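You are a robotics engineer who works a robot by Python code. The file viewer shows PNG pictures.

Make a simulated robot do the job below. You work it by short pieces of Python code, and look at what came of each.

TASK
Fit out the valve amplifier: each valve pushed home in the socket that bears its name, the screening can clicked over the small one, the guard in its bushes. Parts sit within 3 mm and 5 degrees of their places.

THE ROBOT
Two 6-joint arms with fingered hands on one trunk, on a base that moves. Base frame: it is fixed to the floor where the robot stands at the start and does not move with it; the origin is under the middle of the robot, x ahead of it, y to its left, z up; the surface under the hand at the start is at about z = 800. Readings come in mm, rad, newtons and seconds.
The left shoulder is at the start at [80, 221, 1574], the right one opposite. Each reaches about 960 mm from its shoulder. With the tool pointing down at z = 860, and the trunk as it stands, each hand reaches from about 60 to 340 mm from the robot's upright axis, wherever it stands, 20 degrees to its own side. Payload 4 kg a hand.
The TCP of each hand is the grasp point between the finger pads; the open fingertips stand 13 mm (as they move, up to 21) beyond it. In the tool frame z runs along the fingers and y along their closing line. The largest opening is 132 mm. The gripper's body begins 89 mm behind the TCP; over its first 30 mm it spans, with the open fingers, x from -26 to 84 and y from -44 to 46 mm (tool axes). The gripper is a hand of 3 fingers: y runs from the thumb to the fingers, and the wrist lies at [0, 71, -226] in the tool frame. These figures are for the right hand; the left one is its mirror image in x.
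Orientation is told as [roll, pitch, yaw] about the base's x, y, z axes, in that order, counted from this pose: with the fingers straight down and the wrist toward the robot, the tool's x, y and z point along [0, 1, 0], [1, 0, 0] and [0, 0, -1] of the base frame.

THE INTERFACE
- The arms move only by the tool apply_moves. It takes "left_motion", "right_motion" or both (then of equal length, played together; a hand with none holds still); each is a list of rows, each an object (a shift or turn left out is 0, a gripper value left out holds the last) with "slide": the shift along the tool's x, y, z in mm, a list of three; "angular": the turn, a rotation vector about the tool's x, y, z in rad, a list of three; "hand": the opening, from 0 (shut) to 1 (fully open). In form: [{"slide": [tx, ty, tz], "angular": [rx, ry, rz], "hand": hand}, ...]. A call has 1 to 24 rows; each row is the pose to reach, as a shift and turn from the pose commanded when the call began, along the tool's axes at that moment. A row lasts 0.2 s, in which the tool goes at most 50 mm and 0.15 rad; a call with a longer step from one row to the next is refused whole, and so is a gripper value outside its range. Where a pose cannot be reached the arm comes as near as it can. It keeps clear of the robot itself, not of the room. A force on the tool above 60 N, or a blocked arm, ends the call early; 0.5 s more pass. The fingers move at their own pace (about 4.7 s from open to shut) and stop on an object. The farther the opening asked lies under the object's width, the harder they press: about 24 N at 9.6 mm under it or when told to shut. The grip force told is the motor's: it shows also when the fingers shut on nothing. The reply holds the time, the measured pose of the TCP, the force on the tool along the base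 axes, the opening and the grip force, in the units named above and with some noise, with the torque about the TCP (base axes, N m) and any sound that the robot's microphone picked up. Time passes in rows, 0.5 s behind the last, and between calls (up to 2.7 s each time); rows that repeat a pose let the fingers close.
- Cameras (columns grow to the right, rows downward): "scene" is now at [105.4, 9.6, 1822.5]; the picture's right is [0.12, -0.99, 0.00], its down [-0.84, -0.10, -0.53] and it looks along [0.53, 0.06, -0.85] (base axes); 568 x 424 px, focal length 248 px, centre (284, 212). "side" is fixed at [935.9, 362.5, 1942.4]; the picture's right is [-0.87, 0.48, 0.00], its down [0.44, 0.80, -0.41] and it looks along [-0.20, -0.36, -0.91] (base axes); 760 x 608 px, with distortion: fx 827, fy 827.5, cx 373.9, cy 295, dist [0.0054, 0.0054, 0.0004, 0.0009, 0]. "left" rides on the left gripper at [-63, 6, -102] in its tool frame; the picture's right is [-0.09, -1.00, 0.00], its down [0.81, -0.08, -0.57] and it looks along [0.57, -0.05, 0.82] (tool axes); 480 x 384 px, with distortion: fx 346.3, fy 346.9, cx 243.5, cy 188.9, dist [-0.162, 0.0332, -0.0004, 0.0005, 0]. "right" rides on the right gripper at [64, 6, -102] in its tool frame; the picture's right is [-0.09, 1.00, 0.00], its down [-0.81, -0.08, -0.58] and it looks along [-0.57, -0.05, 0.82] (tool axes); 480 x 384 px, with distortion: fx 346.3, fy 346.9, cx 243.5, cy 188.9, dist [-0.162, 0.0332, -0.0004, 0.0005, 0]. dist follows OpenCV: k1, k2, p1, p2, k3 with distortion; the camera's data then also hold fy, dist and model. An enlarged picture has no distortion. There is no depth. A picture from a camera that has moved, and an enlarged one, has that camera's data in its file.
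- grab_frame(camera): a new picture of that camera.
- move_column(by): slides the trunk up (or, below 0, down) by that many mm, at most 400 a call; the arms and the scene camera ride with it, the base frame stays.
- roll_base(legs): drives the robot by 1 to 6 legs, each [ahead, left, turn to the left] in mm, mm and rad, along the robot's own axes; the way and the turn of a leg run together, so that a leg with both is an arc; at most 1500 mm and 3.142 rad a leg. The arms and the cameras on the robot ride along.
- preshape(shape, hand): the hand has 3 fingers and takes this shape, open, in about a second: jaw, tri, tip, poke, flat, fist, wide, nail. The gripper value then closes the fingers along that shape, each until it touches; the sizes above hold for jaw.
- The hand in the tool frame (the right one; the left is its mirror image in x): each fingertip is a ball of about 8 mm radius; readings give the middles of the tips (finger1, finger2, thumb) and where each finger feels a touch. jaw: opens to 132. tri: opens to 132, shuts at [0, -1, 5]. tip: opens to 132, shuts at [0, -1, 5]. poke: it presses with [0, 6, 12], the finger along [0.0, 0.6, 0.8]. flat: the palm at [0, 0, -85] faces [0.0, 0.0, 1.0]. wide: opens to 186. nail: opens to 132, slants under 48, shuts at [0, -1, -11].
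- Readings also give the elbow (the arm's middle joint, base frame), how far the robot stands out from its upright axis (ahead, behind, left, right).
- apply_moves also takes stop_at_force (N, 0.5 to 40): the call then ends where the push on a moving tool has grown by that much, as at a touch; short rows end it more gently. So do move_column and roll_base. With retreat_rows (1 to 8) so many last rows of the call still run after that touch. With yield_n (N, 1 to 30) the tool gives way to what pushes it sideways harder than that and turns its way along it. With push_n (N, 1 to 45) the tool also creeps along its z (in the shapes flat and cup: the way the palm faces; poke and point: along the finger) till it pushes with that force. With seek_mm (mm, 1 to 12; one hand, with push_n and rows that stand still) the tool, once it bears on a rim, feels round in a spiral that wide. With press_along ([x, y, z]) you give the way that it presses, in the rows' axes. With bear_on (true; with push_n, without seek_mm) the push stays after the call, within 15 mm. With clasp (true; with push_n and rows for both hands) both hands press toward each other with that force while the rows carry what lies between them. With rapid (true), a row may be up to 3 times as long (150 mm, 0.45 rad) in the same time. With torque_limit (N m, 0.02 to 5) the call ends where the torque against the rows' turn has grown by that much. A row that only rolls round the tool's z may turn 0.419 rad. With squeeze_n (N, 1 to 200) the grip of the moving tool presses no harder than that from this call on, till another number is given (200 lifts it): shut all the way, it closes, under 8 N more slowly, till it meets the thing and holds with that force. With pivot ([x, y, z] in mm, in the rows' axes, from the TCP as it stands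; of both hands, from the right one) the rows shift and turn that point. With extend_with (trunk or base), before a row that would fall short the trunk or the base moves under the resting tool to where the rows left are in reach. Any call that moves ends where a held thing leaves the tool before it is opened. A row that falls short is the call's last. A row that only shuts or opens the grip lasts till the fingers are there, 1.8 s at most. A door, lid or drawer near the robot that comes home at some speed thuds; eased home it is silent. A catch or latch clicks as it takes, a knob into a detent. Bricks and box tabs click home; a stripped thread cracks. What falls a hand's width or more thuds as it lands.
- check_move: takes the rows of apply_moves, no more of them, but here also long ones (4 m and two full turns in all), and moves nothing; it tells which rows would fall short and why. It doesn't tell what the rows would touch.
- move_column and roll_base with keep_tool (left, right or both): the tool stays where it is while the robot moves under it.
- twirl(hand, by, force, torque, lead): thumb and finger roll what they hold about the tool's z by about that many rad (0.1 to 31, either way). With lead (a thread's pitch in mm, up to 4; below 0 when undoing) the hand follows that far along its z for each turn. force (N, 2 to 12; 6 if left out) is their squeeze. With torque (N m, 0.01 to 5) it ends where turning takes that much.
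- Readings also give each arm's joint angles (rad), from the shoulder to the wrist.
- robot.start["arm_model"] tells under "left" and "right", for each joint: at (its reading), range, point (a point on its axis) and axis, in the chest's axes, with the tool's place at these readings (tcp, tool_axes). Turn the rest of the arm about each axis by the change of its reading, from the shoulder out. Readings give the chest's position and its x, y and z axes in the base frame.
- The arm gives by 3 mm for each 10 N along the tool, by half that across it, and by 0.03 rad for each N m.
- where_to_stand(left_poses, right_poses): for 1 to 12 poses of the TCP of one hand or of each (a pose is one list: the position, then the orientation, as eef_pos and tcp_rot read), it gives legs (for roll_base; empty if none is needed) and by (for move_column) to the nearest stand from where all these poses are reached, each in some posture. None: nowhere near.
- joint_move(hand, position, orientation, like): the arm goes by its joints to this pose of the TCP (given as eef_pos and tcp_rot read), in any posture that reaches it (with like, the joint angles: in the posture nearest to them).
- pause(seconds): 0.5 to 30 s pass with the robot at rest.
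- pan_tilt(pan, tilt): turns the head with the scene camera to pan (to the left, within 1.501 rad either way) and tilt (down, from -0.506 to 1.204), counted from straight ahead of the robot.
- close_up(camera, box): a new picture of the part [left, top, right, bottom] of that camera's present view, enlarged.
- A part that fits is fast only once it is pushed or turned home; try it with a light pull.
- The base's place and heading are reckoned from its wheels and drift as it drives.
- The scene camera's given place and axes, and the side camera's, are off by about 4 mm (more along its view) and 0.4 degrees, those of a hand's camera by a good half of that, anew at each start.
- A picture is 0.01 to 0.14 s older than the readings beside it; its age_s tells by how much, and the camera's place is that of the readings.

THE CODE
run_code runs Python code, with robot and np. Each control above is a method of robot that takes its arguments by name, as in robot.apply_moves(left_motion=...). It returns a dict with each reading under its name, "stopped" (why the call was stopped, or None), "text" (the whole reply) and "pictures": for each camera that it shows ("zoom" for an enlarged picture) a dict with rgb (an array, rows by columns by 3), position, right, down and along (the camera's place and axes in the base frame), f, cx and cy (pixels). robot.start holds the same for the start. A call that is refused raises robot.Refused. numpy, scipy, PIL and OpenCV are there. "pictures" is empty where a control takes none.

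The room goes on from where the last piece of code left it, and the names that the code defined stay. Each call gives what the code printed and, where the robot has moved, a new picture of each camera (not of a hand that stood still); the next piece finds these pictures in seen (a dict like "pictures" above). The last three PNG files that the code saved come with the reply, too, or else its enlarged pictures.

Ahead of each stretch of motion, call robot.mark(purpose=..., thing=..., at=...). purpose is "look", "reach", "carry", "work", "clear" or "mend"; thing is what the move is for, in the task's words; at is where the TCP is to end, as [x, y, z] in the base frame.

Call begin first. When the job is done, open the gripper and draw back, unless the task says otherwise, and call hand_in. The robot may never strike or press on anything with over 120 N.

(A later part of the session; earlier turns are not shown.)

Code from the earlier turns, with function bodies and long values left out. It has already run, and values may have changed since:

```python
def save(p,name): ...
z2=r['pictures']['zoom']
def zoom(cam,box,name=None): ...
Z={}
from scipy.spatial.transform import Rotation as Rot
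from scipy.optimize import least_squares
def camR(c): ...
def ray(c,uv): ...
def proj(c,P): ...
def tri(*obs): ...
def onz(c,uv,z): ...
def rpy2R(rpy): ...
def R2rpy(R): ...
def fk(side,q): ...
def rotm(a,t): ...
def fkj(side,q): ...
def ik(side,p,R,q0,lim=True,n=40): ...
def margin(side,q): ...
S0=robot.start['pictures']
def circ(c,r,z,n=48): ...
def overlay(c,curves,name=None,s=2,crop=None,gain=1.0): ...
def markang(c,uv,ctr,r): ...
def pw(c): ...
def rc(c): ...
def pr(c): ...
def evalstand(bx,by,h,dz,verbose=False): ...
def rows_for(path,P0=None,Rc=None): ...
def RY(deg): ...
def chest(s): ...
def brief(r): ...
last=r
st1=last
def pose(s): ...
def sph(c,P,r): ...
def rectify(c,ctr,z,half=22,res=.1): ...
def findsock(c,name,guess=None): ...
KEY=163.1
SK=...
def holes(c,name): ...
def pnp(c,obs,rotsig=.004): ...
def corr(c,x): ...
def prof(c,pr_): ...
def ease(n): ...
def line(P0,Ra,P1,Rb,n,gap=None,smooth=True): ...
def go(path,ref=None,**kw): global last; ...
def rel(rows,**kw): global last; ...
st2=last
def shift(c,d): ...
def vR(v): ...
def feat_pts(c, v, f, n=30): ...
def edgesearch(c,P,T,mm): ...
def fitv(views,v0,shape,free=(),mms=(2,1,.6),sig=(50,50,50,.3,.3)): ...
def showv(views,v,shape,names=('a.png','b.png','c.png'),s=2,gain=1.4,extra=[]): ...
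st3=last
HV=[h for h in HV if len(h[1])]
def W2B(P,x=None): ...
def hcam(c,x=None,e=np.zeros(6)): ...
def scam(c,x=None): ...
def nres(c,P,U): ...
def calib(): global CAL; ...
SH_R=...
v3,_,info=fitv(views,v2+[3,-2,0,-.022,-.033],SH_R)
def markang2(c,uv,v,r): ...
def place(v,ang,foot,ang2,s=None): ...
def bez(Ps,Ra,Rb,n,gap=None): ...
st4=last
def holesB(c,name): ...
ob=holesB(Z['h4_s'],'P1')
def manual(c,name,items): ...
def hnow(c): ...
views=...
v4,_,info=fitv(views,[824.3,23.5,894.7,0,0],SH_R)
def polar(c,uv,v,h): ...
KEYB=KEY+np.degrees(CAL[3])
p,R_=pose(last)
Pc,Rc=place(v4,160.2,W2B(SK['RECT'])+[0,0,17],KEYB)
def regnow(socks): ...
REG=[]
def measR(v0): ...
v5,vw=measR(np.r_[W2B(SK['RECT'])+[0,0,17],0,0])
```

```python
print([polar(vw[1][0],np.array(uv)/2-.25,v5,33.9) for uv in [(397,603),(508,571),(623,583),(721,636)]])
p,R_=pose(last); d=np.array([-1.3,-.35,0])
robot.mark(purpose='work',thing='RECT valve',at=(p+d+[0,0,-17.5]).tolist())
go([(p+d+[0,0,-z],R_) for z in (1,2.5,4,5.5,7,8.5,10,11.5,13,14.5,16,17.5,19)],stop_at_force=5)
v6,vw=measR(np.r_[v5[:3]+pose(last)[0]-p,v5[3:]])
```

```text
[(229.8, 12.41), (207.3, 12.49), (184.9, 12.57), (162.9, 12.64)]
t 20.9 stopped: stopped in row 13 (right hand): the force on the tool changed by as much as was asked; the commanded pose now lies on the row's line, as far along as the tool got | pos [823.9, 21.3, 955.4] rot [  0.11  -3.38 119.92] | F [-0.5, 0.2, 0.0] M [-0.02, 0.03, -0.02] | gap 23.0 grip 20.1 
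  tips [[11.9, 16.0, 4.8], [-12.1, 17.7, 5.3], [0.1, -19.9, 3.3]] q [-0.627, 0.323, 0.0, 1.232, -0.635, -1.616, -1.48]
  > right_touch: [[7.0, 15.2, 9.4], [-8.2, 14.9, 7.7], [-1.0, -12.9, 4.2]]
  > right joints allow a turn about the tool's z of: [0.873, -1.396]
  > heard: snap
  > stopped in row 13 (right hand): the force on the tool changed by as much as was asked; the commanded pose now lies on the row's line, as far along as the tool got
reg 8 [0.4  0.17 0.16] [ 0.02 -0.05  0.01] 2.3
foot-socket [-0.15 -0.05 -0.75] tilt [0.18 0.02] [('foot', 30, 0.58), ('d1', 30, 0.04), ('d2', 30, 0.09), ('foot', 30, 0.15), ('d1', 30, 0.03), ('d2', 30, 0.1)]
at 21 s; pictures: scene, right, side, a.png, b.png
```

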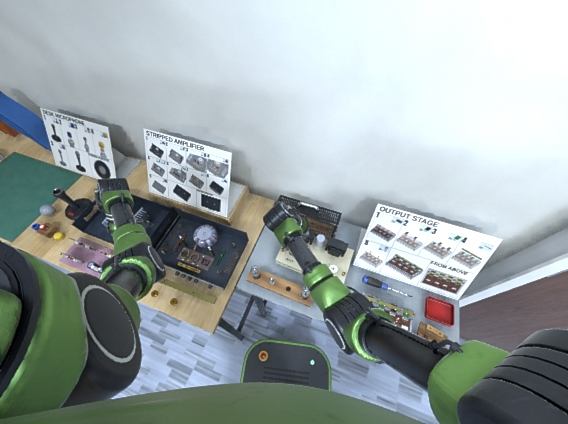

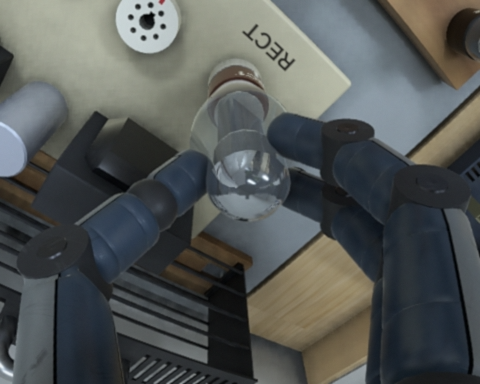

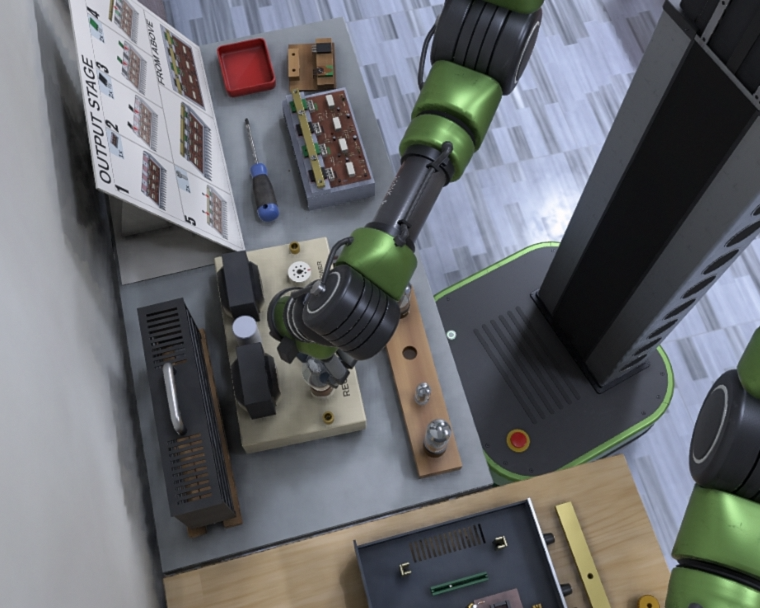

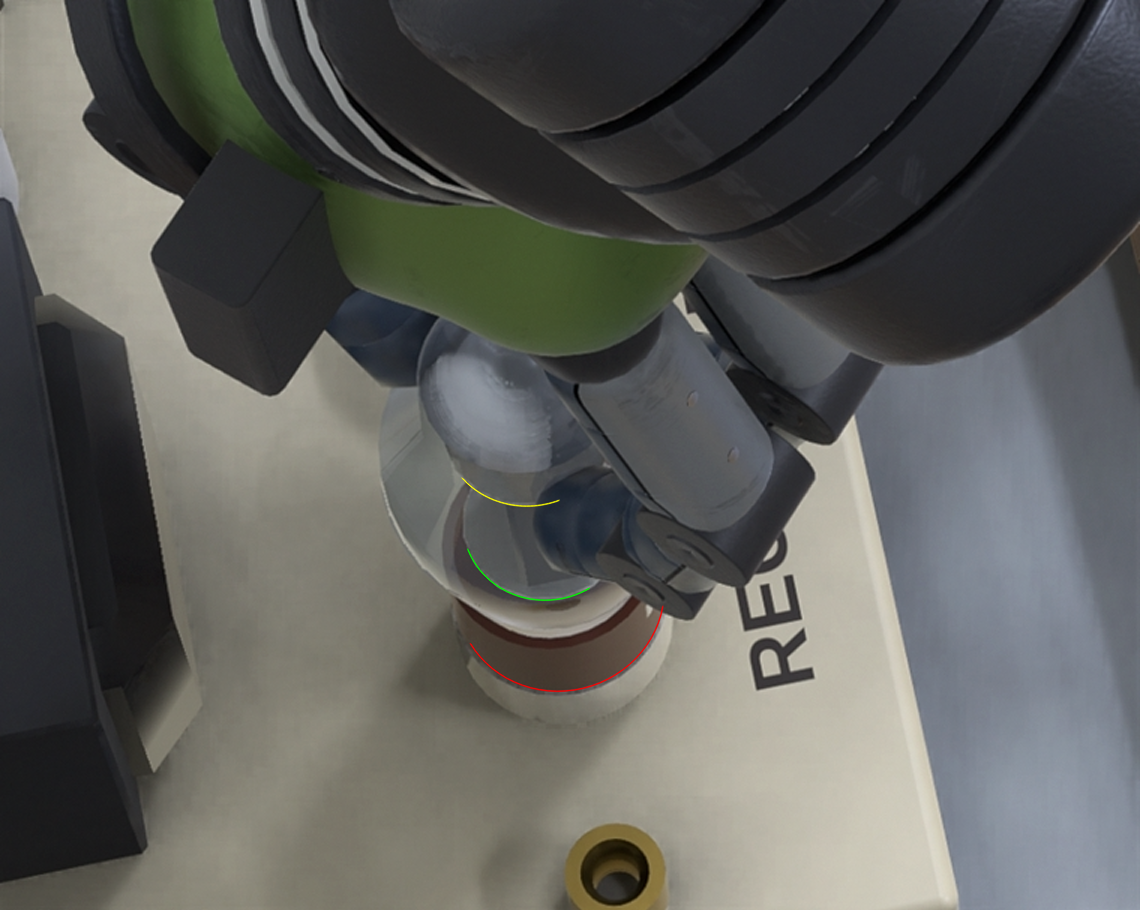

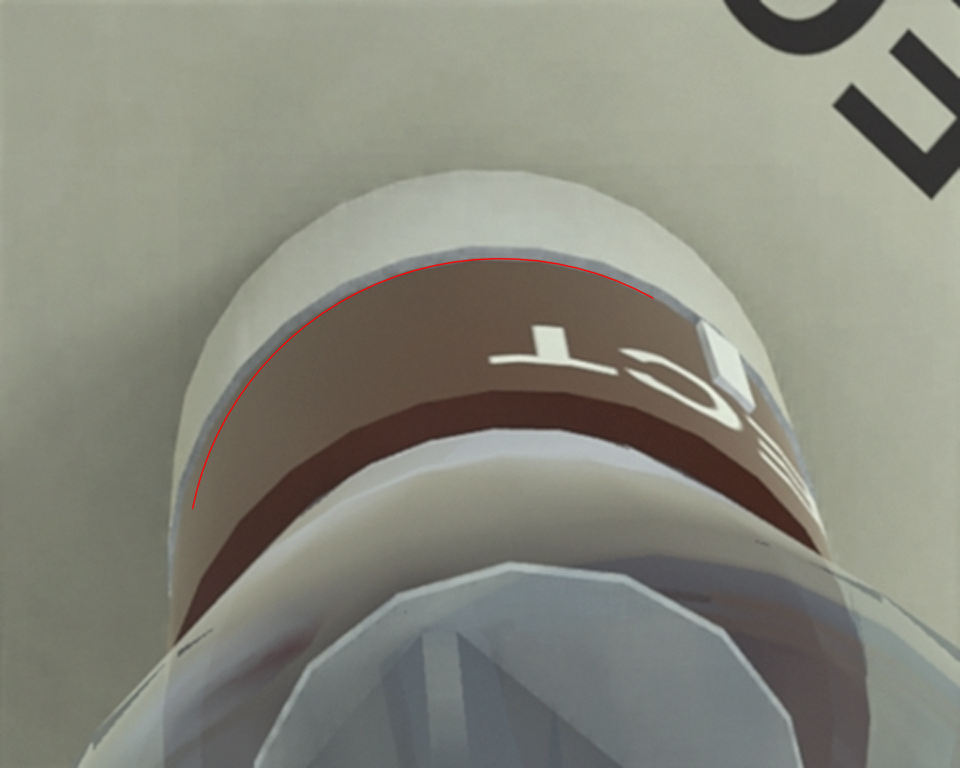

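```python
p,R_=pose(last)
robot.mark(purpose='work',thing='RECT valve',at=(p+[0,0,1]).tolist())
go([(p+[0,0,z],R_) for z in (.7,1.4,1.4,1.4)],stop_at_force=5)
v7,vw=measR(v6)
Z['sd_r2']=zoom('side',[370,372,496,473],'c.png')
```

```text
t 21.9 stopped: None | pos [823.9, 21.3, 955.9] rot [  0.11  -3.38 119.92] | F [-0.7, 0.7, -1.7] M [-0.02, 0.01, -0.02] | gap 21.6 grip 19.8 
  tips [[11.9, 16.0, 4.8], [-12.1, 17.7, 5.3], [-0.7, -19.9, 4.1]] q [-0.627, 0.321, 0.0, 1.234, -0.637, -1.618, -1.48]
  > right_mean force: [-1.01, 0.9, -1.98]
  > right_touch: [[6.5, 14.6, 8.3], [-8.3, 15.6, 7.3], [-0.4, -13.2, 3.4]]
  > right joints allow a turn about the tool's z of: [0.873, -1.396]
reg 8 [0.38 0.18 0.15] [ 0.02 -0.05  0.01] 2.1
foot-socket [-0.21  0.02 -0.73] tilt [0.29 0.14] [('foot', 30, 0.51), ('d1', 30, 0.04), ('d2', 30, 0.11), ('foot', 30, 0.2), ('d1', 30, 0.05), ('d2', 30, 0.1)]
at 22 s; pictures: scene, side, a.png, b.png, c.png
```

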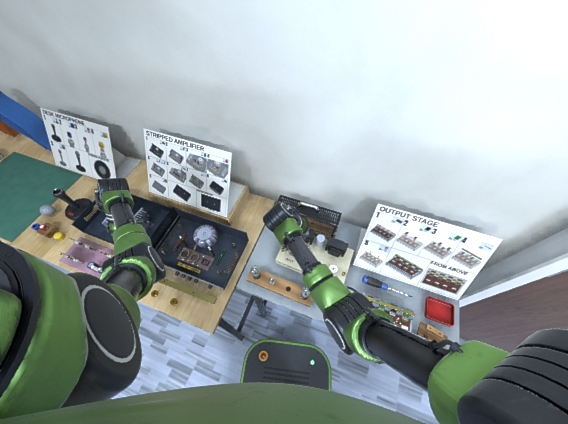

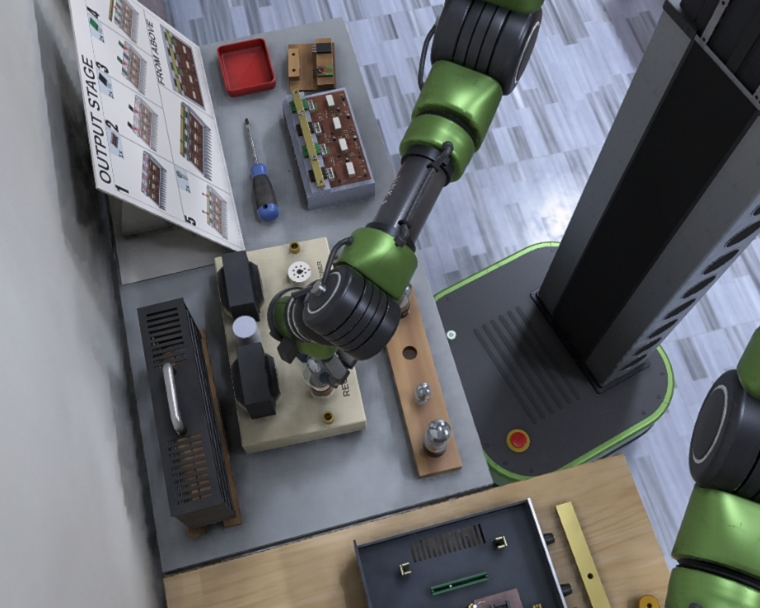

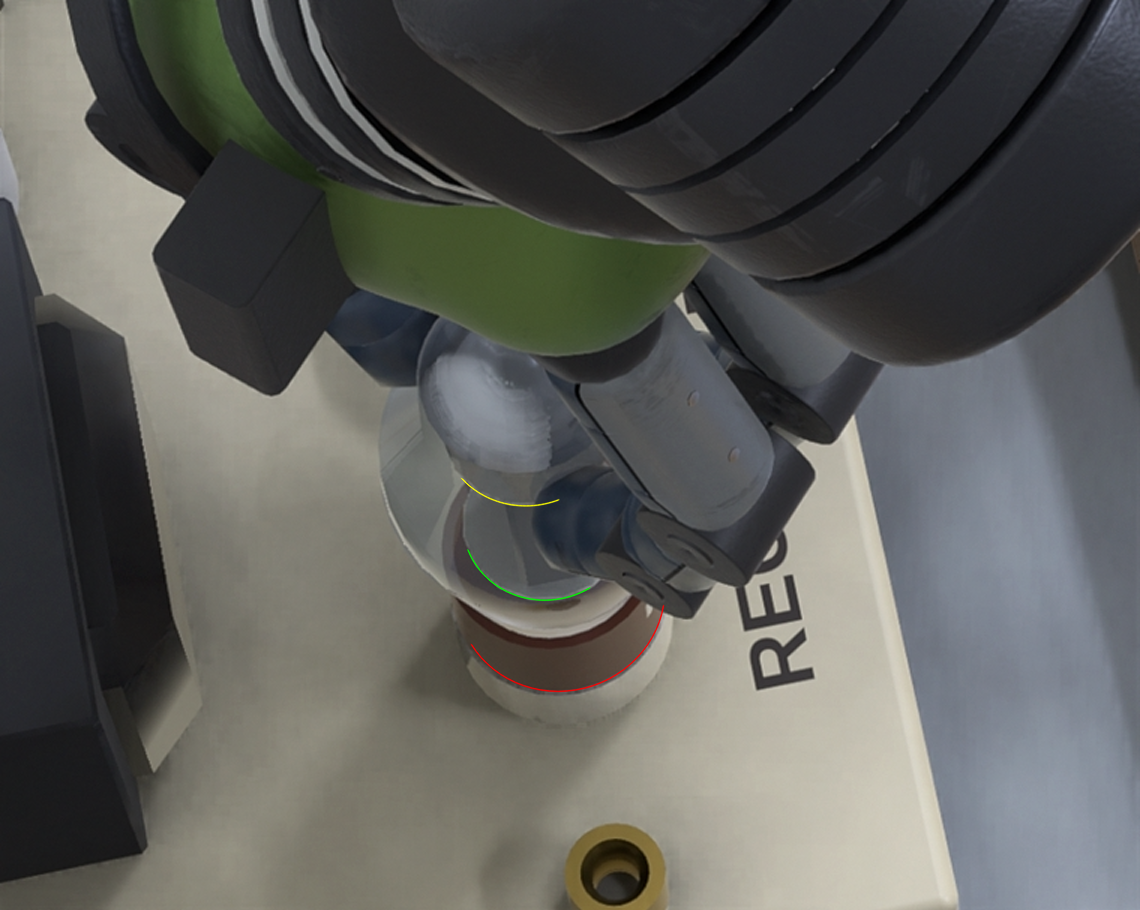

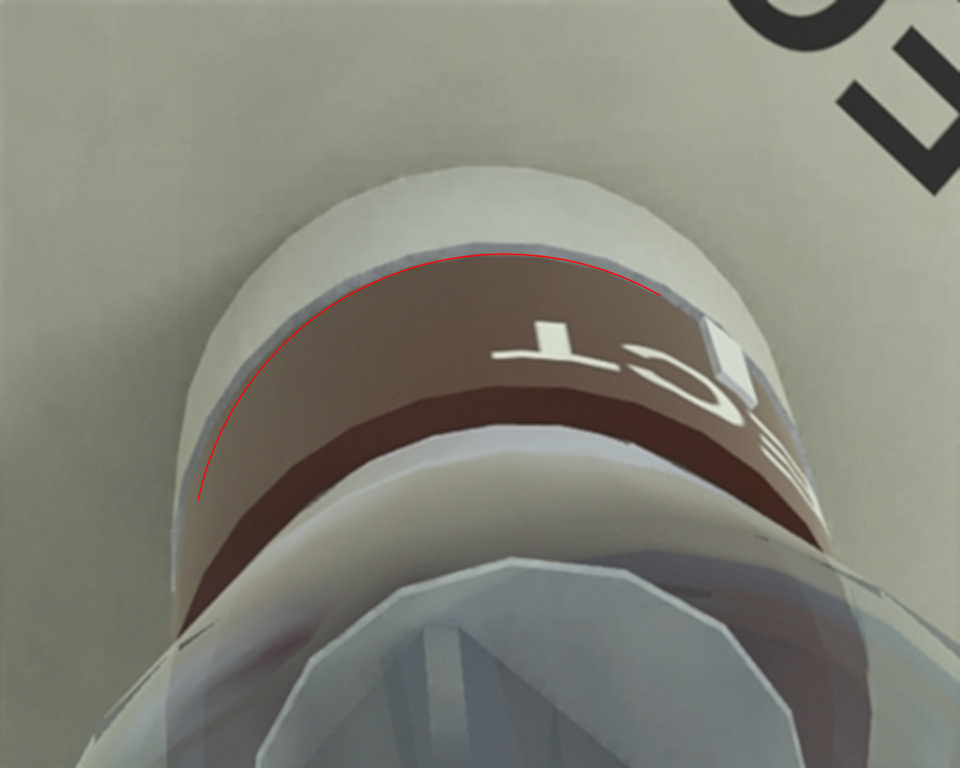

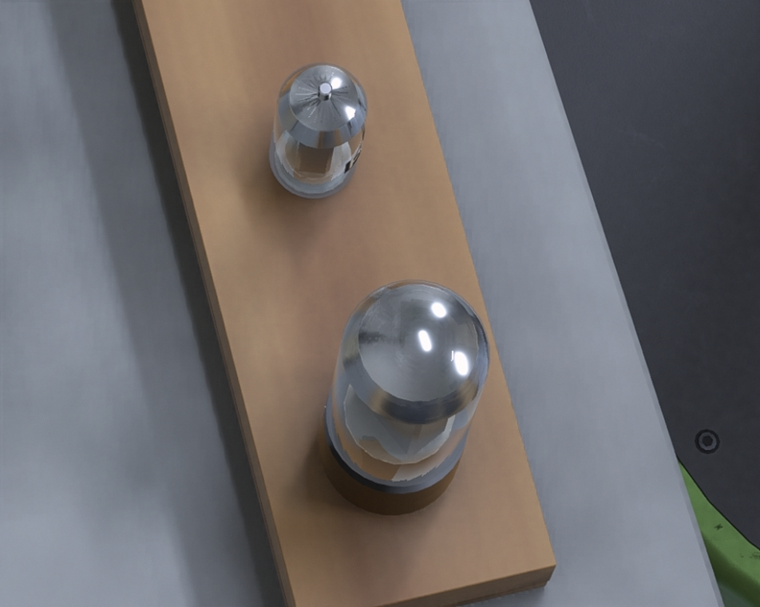

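```python
print('cap',W2B(tri((Z['sc_g'],(350,332)),(Z['sd_g'],(480,105)))[0]))
print('T1 front-left top',W2B(tri((Z['sc_g'],(163,291)),(Z['sd_g'],(545,282)))[0]),tri((Z['sc_g'],(163,291)),(Z['sd_g'],(545,282)))[1])
print('T1 front-right top',W2B(tri((Z['sc_g'],(294,326)),(Z['sd_g'],(517,140)))[0]),tri((Z['sc_g'],(294,326)),(Z['sd_g'],(517,140)))[1])
print('T2 front-right top',W2B(tri((Z['sc_g'],(529,404)),(z2,(175,84)))[0]),tri((Z['sc_g'],(529,404)),(z2,(175,84)))[1])
p3,R3=pose(st3); H3=None
for n,a,b in [('finger1 dip',(449,173),None)]: pass
# finger joints in the tool frame, from the hand camera (x of their outer faces known roughly)
c=hcam(robot.grab_frame(camera='right')['pictures']['right']); p,R_=pose(last)
def ontool(c,uv,x):
    o,d=ray(c,uv); o=R_.T@(o-p); d=R_.T@d; return o+d*(x-o[0])/d[0]
print('f dip',ontool(c,(347,129),21),'f pip',ontool(c,(430,182),22),'th ip',ontool(c,(48,243),11))
SH_P={'foot':['c',0,10.4],'cone':['c',45,8.6],'getter':['c',37,10.3],'tip':['c',55,1.5],'l':['l',0,10.5],'r':['r',0,10.5]}
for k in ('sd_v2','sd_r2'):
    c=scam(Z[k]); print(k,onz(c,(339,91) if k=='sd_v2' else (325,89),877.5))
print(tri((hcam(Z['h1_v'],e=CAL[17:23]),(320,346.5)),(scam(Z['sd_v2']),(339,91))))
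overlay(Z['sd_r2'],[],'a.png',s=6,crop=[255,55,385,205],gain=1.3); overlay(Z['h0_pre'],[],'b.png',s=4,crop=[150,70,320,330],gain=1.3);overlay(Z['h1_v'],[],'c.png',s=6,crop=[250,230,360,370],gain=1.3);
```

```text
cap [882.26 -87.34 913.76]
T1 front-left top [898.26  27.13 915.13] [3.57 3.57]
T1 front-right top [873.65 -52.95 924.28] [0.99 0.99]
T2 front-right top [ 832.04 -187.29  922.96] [1.5 1.5]
f dip [ 21.    32.11 -13.05] f pip [ 22.    43.54 -43.93] th ip [ 11.   -51.67 -43.03]
sd_v2 [704.08  96.6  877.5 ]
sd_r2 [706.58  94.66 877.5 ]
(array([703.52,  95.68, 874.23]), array([0.19, 0.19]))
at 22 s; pictures: a.png, b.png, c.png
```

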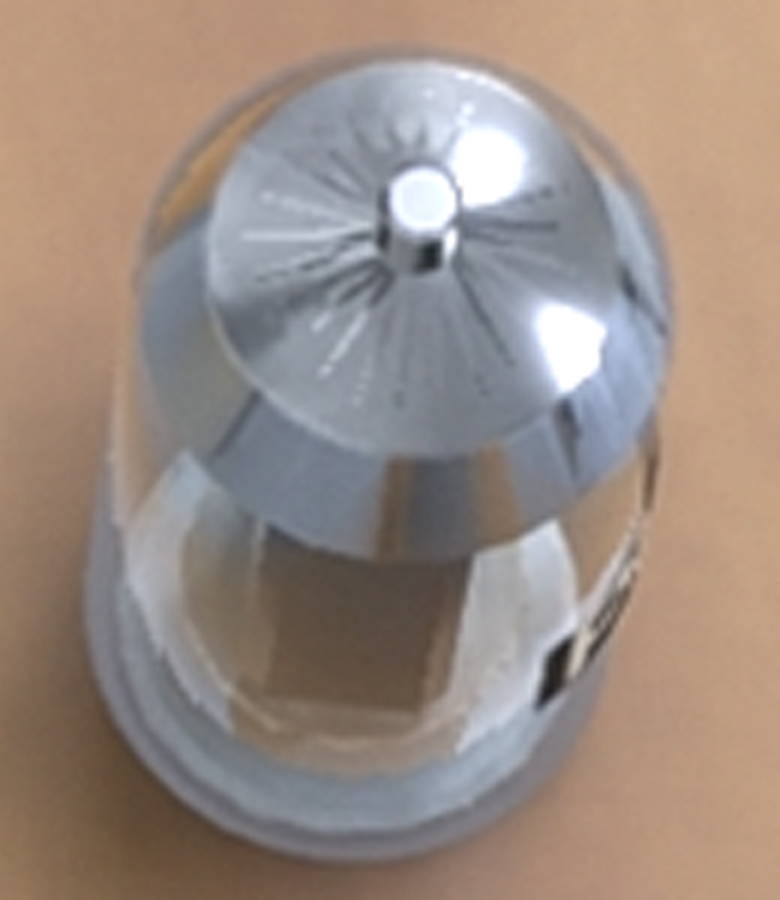

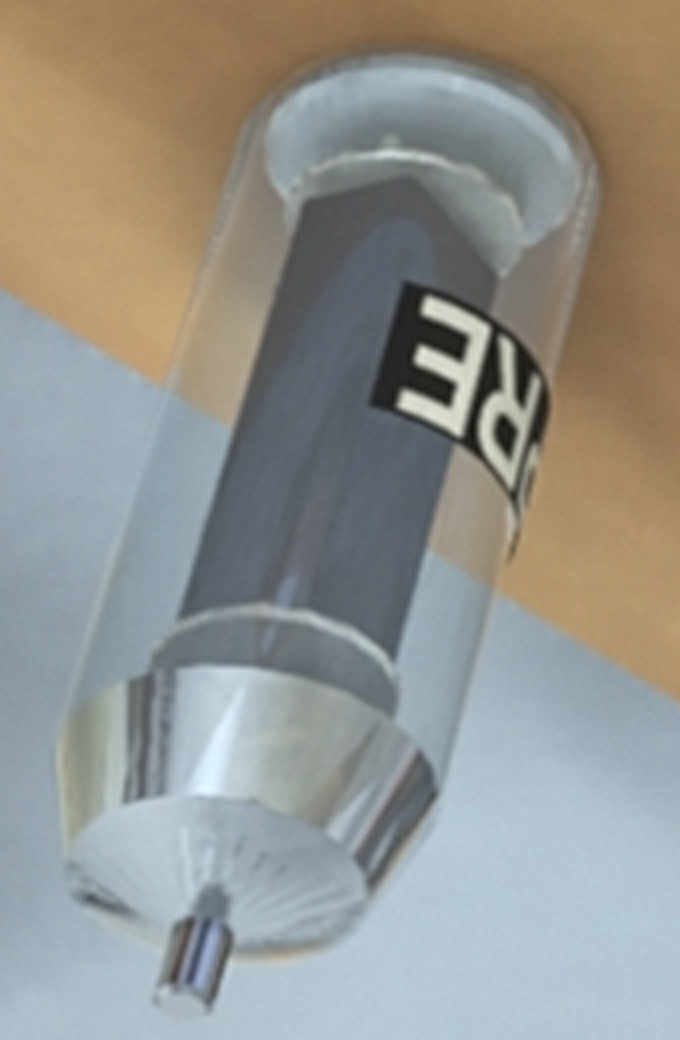

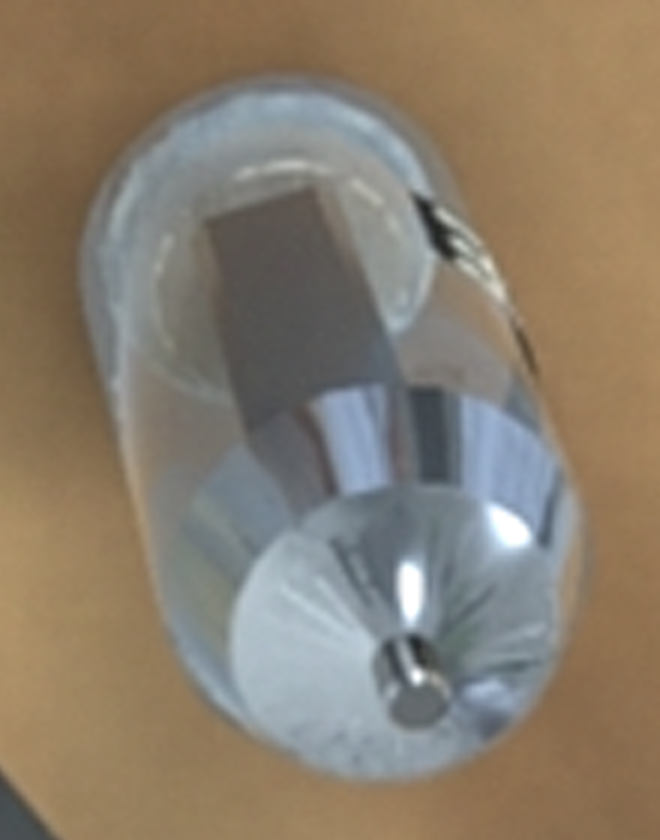

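```python
def px(uv,s,o=(0,0)): return np.array(o)+(np.array(uv,float)+.5)/s-.5
ch=hcam(Z['h1_v'],e=CAL[17:23]); cs=scam(Z['sd_v2']); cs2=scam(Z['sd_r2'])
SH_P={'foot':['c',1,10.2],'cone':['c',45,7.5],'getter':['c',37,10],'tip':['c',52.5,1.4],'l':['l',0,10.5],'r':['r',0,10.5]}
views=[(cs,[('foot',-80,80),('cone',-80,80),('getter',-60,60)]),(ch,[('foot',-60,80),('cone',-80,100),('getter',-40,40)])]
vp,SH_P,info=fitv(views,[703.5,95.7,821.7,0,0],SH_P,free=[('foot',2),('cone',1),('cone',2),('getter',1),('getter',2)],sig=(50,50,50,.003,.003),mms=(1,.6,.4)); print(vp[:3],np.degrees(vp[3:]),SH_P,info)
overlay(ch,[feat_pts(ch,vp,SH_P[n]+[a,b])[0] for n,a,b in views[1][1]],'a.png',s=6,crop=[250,230,360,370],gain=1.3)
views=[(cs2,views[0][1])]
vp2,_,info=fitv(views,vp+[2.5,-1.9,0,0,0],SH_P,sig=(50,50,.001,.0001,.0001),mms=(1,.6,.4)); print(vp2,info)
overlay(cs2,[feat_pts(cs2,vp2,SH_P[n]+[a,b])[0] for n,a,b in views[0][1]],'b.png',s=6,crop=[255,55,385,205],gain=1.3)
print('P edge',markang2(cs2,px((536,712),6,(255,55)),vp2,10.6),markang2(cs2,px((546,655),6,(255,55)),vp2,10.6))
print('E edge',markang2(ch,px((412,190),6,(250,230)),vp,10.6),markang2(ch,px((432,245),6,(250,230)),vp,10.6))
for c,a,b in [(cs2,px((266,697),6,(255,55)),px((420,713),6,(255,55))),(ch,px((205,222),6,(250,230)),px((316,186),6,(250,230)))]:
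    d=onz(c,b,830)-onz(c,a,830); print('plate',np.degrees(np.arctan2(d[1],d[0])),np.linalg.norm(d))
```

```text
[703.67  95.75 824.04] [ 0.08 -0.05] {'foot': ['c', 1, np.float64(10.522544312774192)], 'cone': ['c', np.float64(43.1399475887833), np.float64(7.689073566243015)], 'getter': ['c', np.float64(35.97498697945077), np.float64(9.56488068064155)], 'tip': ['c', 52.5, 1.4], 'l': ['l', 0, 10.5], 'r': ['r', 0, 10.5]} [('foot', 30, 0.09), ('cone', 30, 0.07), ('getter', 30, 0.06), ('foot', 30, 0.33), ('cone', 30, 0.27), ('getter', 30, 0.13)]
[705.98  93.87 824.04   0.    -0.  ] [('foot', 30, 0.09), ('cone', 30, 0.05), ('getter', 30, 0.1)]
P edge (97.12956763287168, 13.607255398328789) (96.65710893933604, 21.1937670732234)
E edge (193.81185645003202, 13.813995713574911) (193.99774758016147, 20.744815060815483)
plate 144.61023110761892 6.002756192145259
plate 144.0489658970317 5.979377164798203
at 22 s; pictures: a.png, b.png
```

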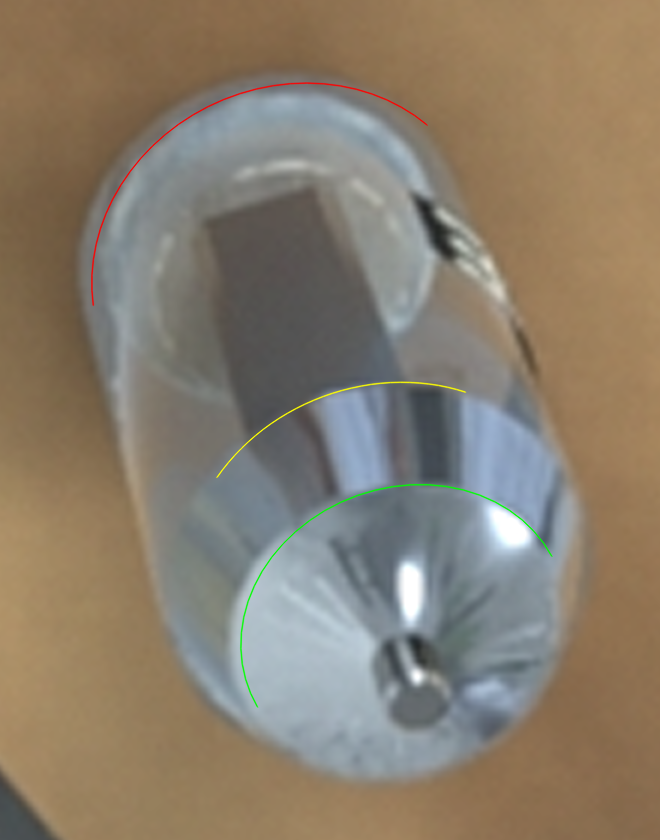

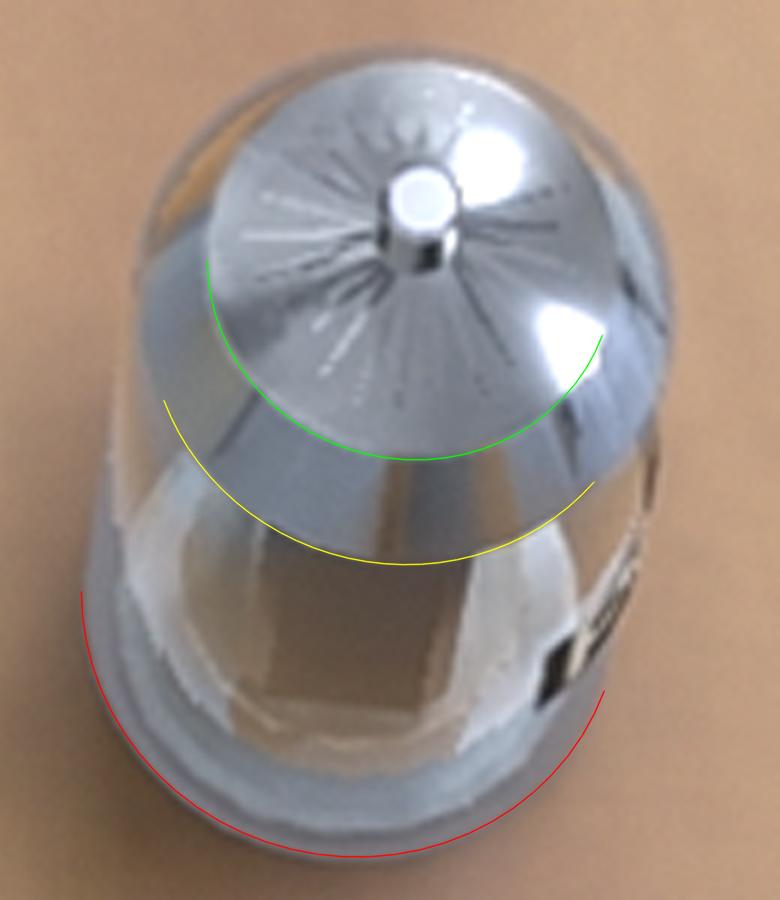

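```python
def spline(Ps,Ra,Rb,n,gap=None,r0=0.,r1=1.):
    # corner-rounded path through control points, eased by arc length
    from scipy.interpolate import BSpline
    Ps=np.array(Ps,float); k=2; m=len(Ps); kn=np.r_[[0]*k,np.linspace(0,1,m-k+1),[1]*k]
    C=BSpline(kn,Ps,k)(np.linspace(0,1,400)); L=np.r_[0,np.cumsum(np.linalg.norm(np.diff(C,axis=0),axis=1))]
    rv=Rot.from_matrix(Rb@Ra.T).as_rotvec(); out=[]
    for s in ease(n):
        u=np.clip((s-r0)/(r1-r0),0,1); out.append((np.array([np.interp(s*L[-1],L,C[:,i]) for i in range(3)]),Rot.from_rotvec(rv*u).as_matrix()@Ra,gap))
    return out
def grasp_pose(xy,z,psi,off=(-.3,1.4)):
    R=RY(psi); return np.array([xy[0],xy[1],z])-R@np.array([off[0],off[1],0]),R
p,R_=pose(last); T,RT=grasp_pose(vp2[:2],858,122)
path=spline([p,[p[0],p[1],1000],[p[0]-25,p[1]+12,1008],[T[0],T[1]-8,985],[T[0],T[1],915],T],R_,RT,15,gap=42)
print(robot.check_move(right_motion=rows_for(path,p,R_))['text']); print(np.array([w[0] for w in path]))
robot.mark(purpose='clear',thing='RECT valve',at=p.tolist())
go([(p,R_,42)])
robot.mark(purpose='reach',thing='PRE valve',at=T.tolist())
go(path)
Z['h8']=zoom('right',[170,70,340,206],'a.png'); Z['sd_h8']=zoom('side',[365,335,491,436],'b.png')
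```

```text
every row is in reach
right fingertips at the last pose, as now bent (base frame): [[686.0, 100.0, 855.0], [706.0, 114.0, 855.0], [716.0, 76.0, 856.0]]
[[ 823.88   21.31  959.6 ]
 [ 823.52   21.48  969.99]
 [ 821.69   22.36  985.91]
 [ 812.82   26.62 1003.4 ]
 [ 791.42   37.69 1004.24]
 [ 768.09   50.4  1000.11]
 [ 743.82   63.87  993.94]
 [ 721.17   77.14  982.01]
 [ 707.46   86.89  959.75]
 [ 706.47   90.12  933.14]
 [ 706.47   91.55  908.86]
 [ 706.47   92.21  888.16]
 [ 706.47   92.46  872.09]
 [ 706.47   92.52  861.7 ]
 [ 706.47   92.53  858.  ]]
t 23.7 stopped: None | pos [824.5, 20.7, 958.2] rot [  0.    -3.5  119.81] | F [-0.5, -0.2, 0.5] M [0.01, 0.0, 0.01] | gap 41.7 grip 0.0 
  tips [[12.0, 28.9, 5.0], [-11.9, 28.8, 5.6], [-0.1, -30.4, 4.0]] q [-0.627, 0.321, 0.0, 1.239, -0.637, -1.62, -1.48]
  > right_mean force: [-0.04, 0.01, -0.66]
  > right joints allow a turn about the tool's z of: [0.873, -1.396]
t 27.2 stopped: None | pos [702.8, 92.5, 857.7] rot [  0.29  -0.11 122.15] | F [0.2, 0.3, 0.0] M [0.01, 0.0, 0.01] | gap 41.7 grip 0.0 
  tips [[12.0, 28.9, 5.0], [-11.9, 28.8, 5.6], [-0.1, -30.4, 4.0]] q [-0.935, 0.304, 0.0, 0.948, -0.641, -1.55, -1.089]
  > right joints allow a turn about the tool's z of: [4.363, -1.571]
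at 27 s; pictures: scene, right, side, a.png, b.png
```

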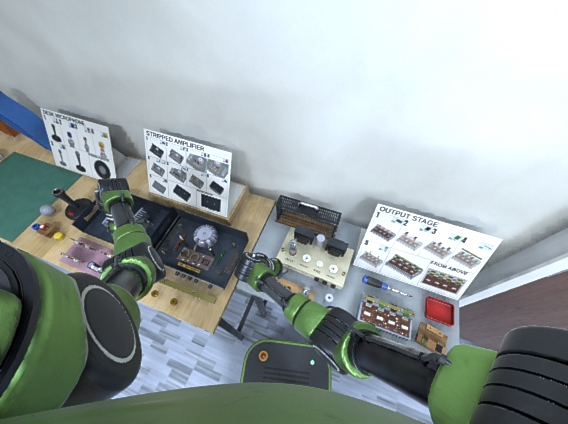

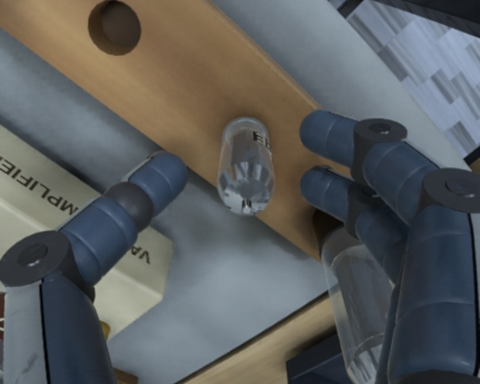

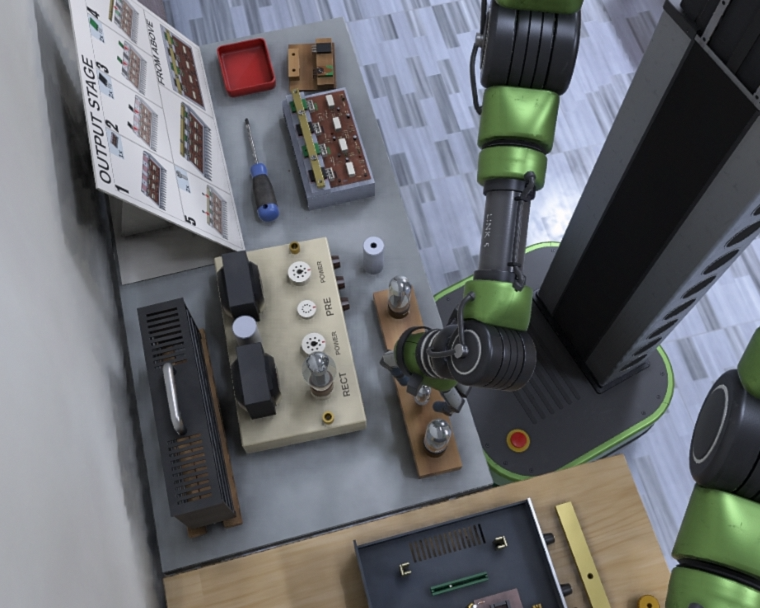

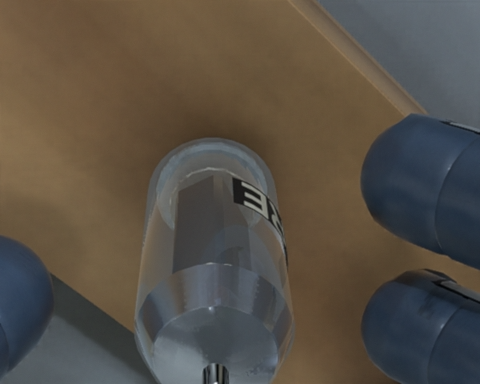

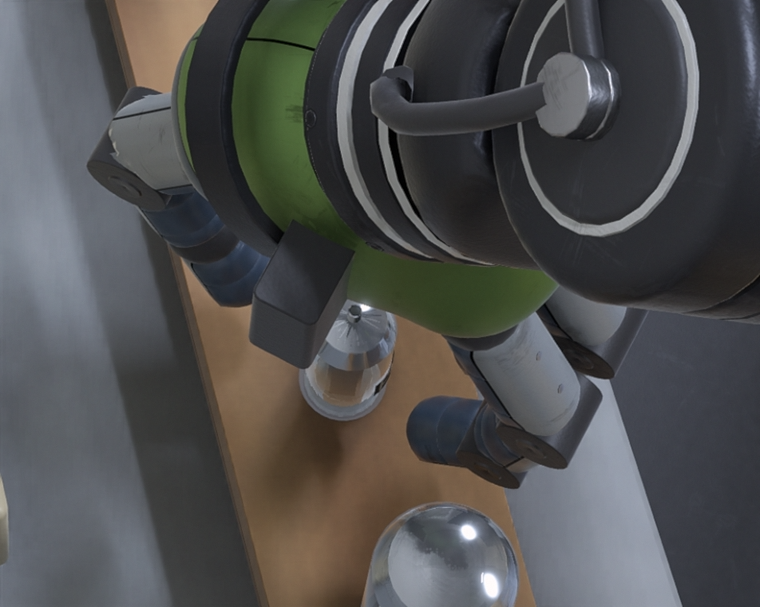

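```python
# fixed camera-to-tool relation, averaged over the readings so far
prs=[(Z['h1_v'],st1),(Z['h2'],st2),(Z['h3'],st3),(Z['h4'],st4),(Z['h8'],last),(S0['right'],robot.start)]
CT=np.mean([pose(s)[1].T@(c['position']-pose(s)[0]) for c,s in prs],0); CRT=Rot.from_matrix([camR(c)@pose(s)[1] for c,s in prs]).mean().as_matrix()
print(np.array([pose(s)[1].T@(c['position']-pose(s)[0]) for c,s in prs]),CT)
def campose(c): R=camR(c).T@CRT; return c['position']-R@CT,R
def intool(c,P): p,R=campose(c); return R.T@(np.array(P)-p)
Z['h8b']=zoom('right',[180,110,316,219]); ch=hcam(Z['h8b']); cs=scam(Z['sd_h8'])
views=[(cs,[('foot',-70,80),('cone',-20,80),('getter',-40,60)]),(ch,[('foot',-70,70),('cone',-70,70),('getter',-50,50)])]
v8,SH_P,info=fitv(views,vp2,SH_P,free=[('foot',2),('cone',1),('cone',2),('getter',1),('getter',2)],sig=(50,50,50,.002,.002),mms=(1,.6,.4)); print(v8[:3],np.degrees(v8[3:]),SH_P,info)
showv(views,v8,SH_P,gain=1.7)
print(intool(Z['h8b'],v8[:3]+[0,0,30]),campose(Z['h8b'])[0], 'RECT was',intool(Z['h3'],v3[:3]+vR(v3)[:,2]*84))
```

```text
[[  64.72    6.97 -101.01]
 [  64.01    6.53 -101.93]
 [  64.37    5.94 -100.98]
 [  63.16    6.24 -102.75]
 [  62.75    5.67 -102.18]
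 [  61.9     4.86 -103.2 ]] [  63.48    6.03 -102.01]
[706.22  94.22 823.81] [ 0.06 -0.05] {'foot': ['c', 1, np.float64(10.262605409175997)], 'cone': ['c', np.float64(45.28027295959188), np.float64(7.859363811059385)], 'getter': ['c', np.float64(38.71906270924314), np.float64(9.85721743087773)], 'tip': ['c', 52.5, 1.4], 'l': ['l', 0, 10.5], 'r': ['r', 0, 10.5]} [('foot', 30, 0.05), ('cone', 28, 0.06), ('getter', 30, 0.04), ('foot', 30, 0.03), ('cone', 30, 0.06), ('getter', 30, 0.05)]
[-3.04 -0.18  4.06] [703.57  92.75 857.89] RECT was [-1.32  0.8   4.07]
at 27 s; pictures: a.png, b.png
```

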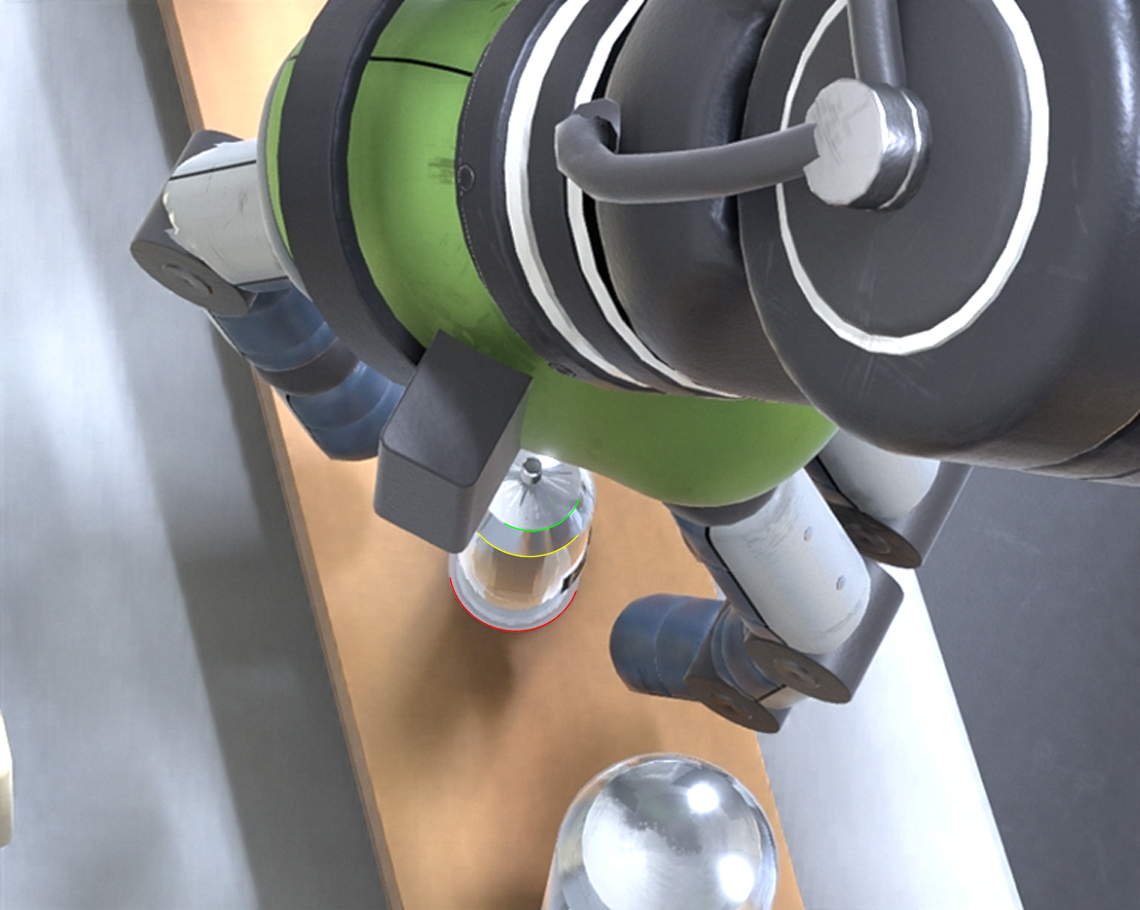

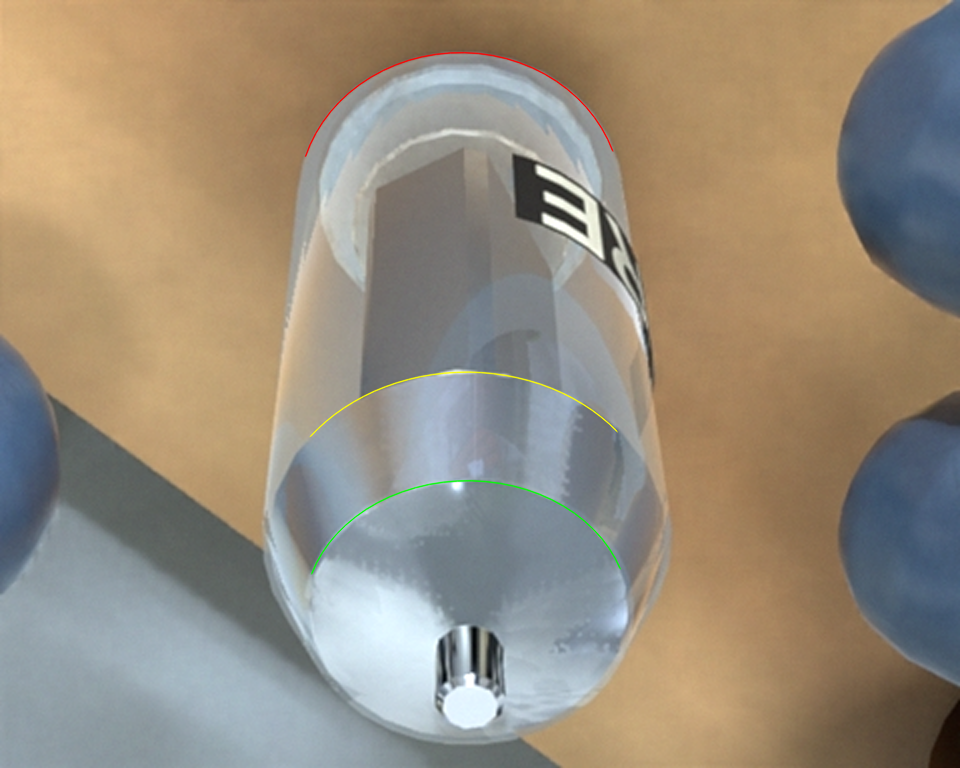

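```python
print('E edge',markang2(ch,px((512,153),2),v8,10.6),markang2(ch,px((516,217),2),v8,10.6))
d=onz(ch,px((464,148),2),832)-onz(ch,px((378,187),2),832); print('plate',np.degrees(np.arctan2(d[1],d[0])),np.linalg.norm(d))
print('P edge',markang2(cs2,px((536,712),6,(255,55)),v8,10.6),markang2(cs2,px((546,655),6,(255,55)),v8,10.6))
p,R_=pose(last); T=p+R_@np.array([-2.2,-1.7,0])
robot.mark(purpose='reach',thing='PRE valve',at=T.tolist())
go(line(p,R_,T,R_,2,gap=30)+[(T,R_,0)]*2,squeeze_n=12)
def measP(v0,sbox,e=np.zeros(6),sf=[('foot',-70,30),('getter',-40,20)],**kw):
    a=scam(zoom('side',sbox)); b=hcam(zoom('right',[180,105,316,214]),e=e)
    views=[(a,sf),(b,[('foot',-50,70),('cone',-70,70),('getter',-40,50)])]
    v,_,info=fitv(views,v0,SH_P,mms=(1.5,1,.6,.4),**kw); print('foot',v[:3],'foot-socket',v[:3]-W2B(SK['PRE']),'tilt',np.degrees(v[3:]),info); showv(views,v,SH_P,gain=1.3); return v,views
v9,vw=measP(v8,[365,335,491,436])
```

```text
E edge (191.21794805571164, 15.113854489728723) (191.13339419518613, 23.014565092685928)
plate 142.98522043943788 5.744724480887323
P edge (96.66686655341681, 15.385861835889273) (96.19116083672007, 22.967593240927044)
t 29.6 stopped: None | pos [707.8, 91.4, 856.7] rot [  0.23  -0.17 122.15] | F [-0.1, 0.8, 0.1] M [0.01, -0.01, 0.03] | gap 13.4 grip 9.9 
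  tips [[11.7, 12.6, 5.4], [-12.0, 14.2, 5.2], [-0.4, -15.3, 3.4]] q [-0.93, 0.311, 0.0, 0.937, -0.642, -1.543, -1.091]
  > right_mean force: [-0.27, 0.16, 0.11]
  > right_touch: [[7.2, 9.5, 4.9], [-7.1, 8.2, 5.1], [0.1, -9.7, 3.2]]
  > right joints allow a turn about the tool's z of: [4.363, -1.571]
foot [707.16  92.   823.96] foot-socket [-82.85 183.28 -38.93] tilt [-1.19 -0.69] [('foot', 30, 0.23), ('getter', 30, 0.14), ('foot', 30, 0.03), ('cone', 30, 0.09), ('getter', 30, 0.03)]
at 30 s; pictures: scene, right, side, a.png, b.png
```

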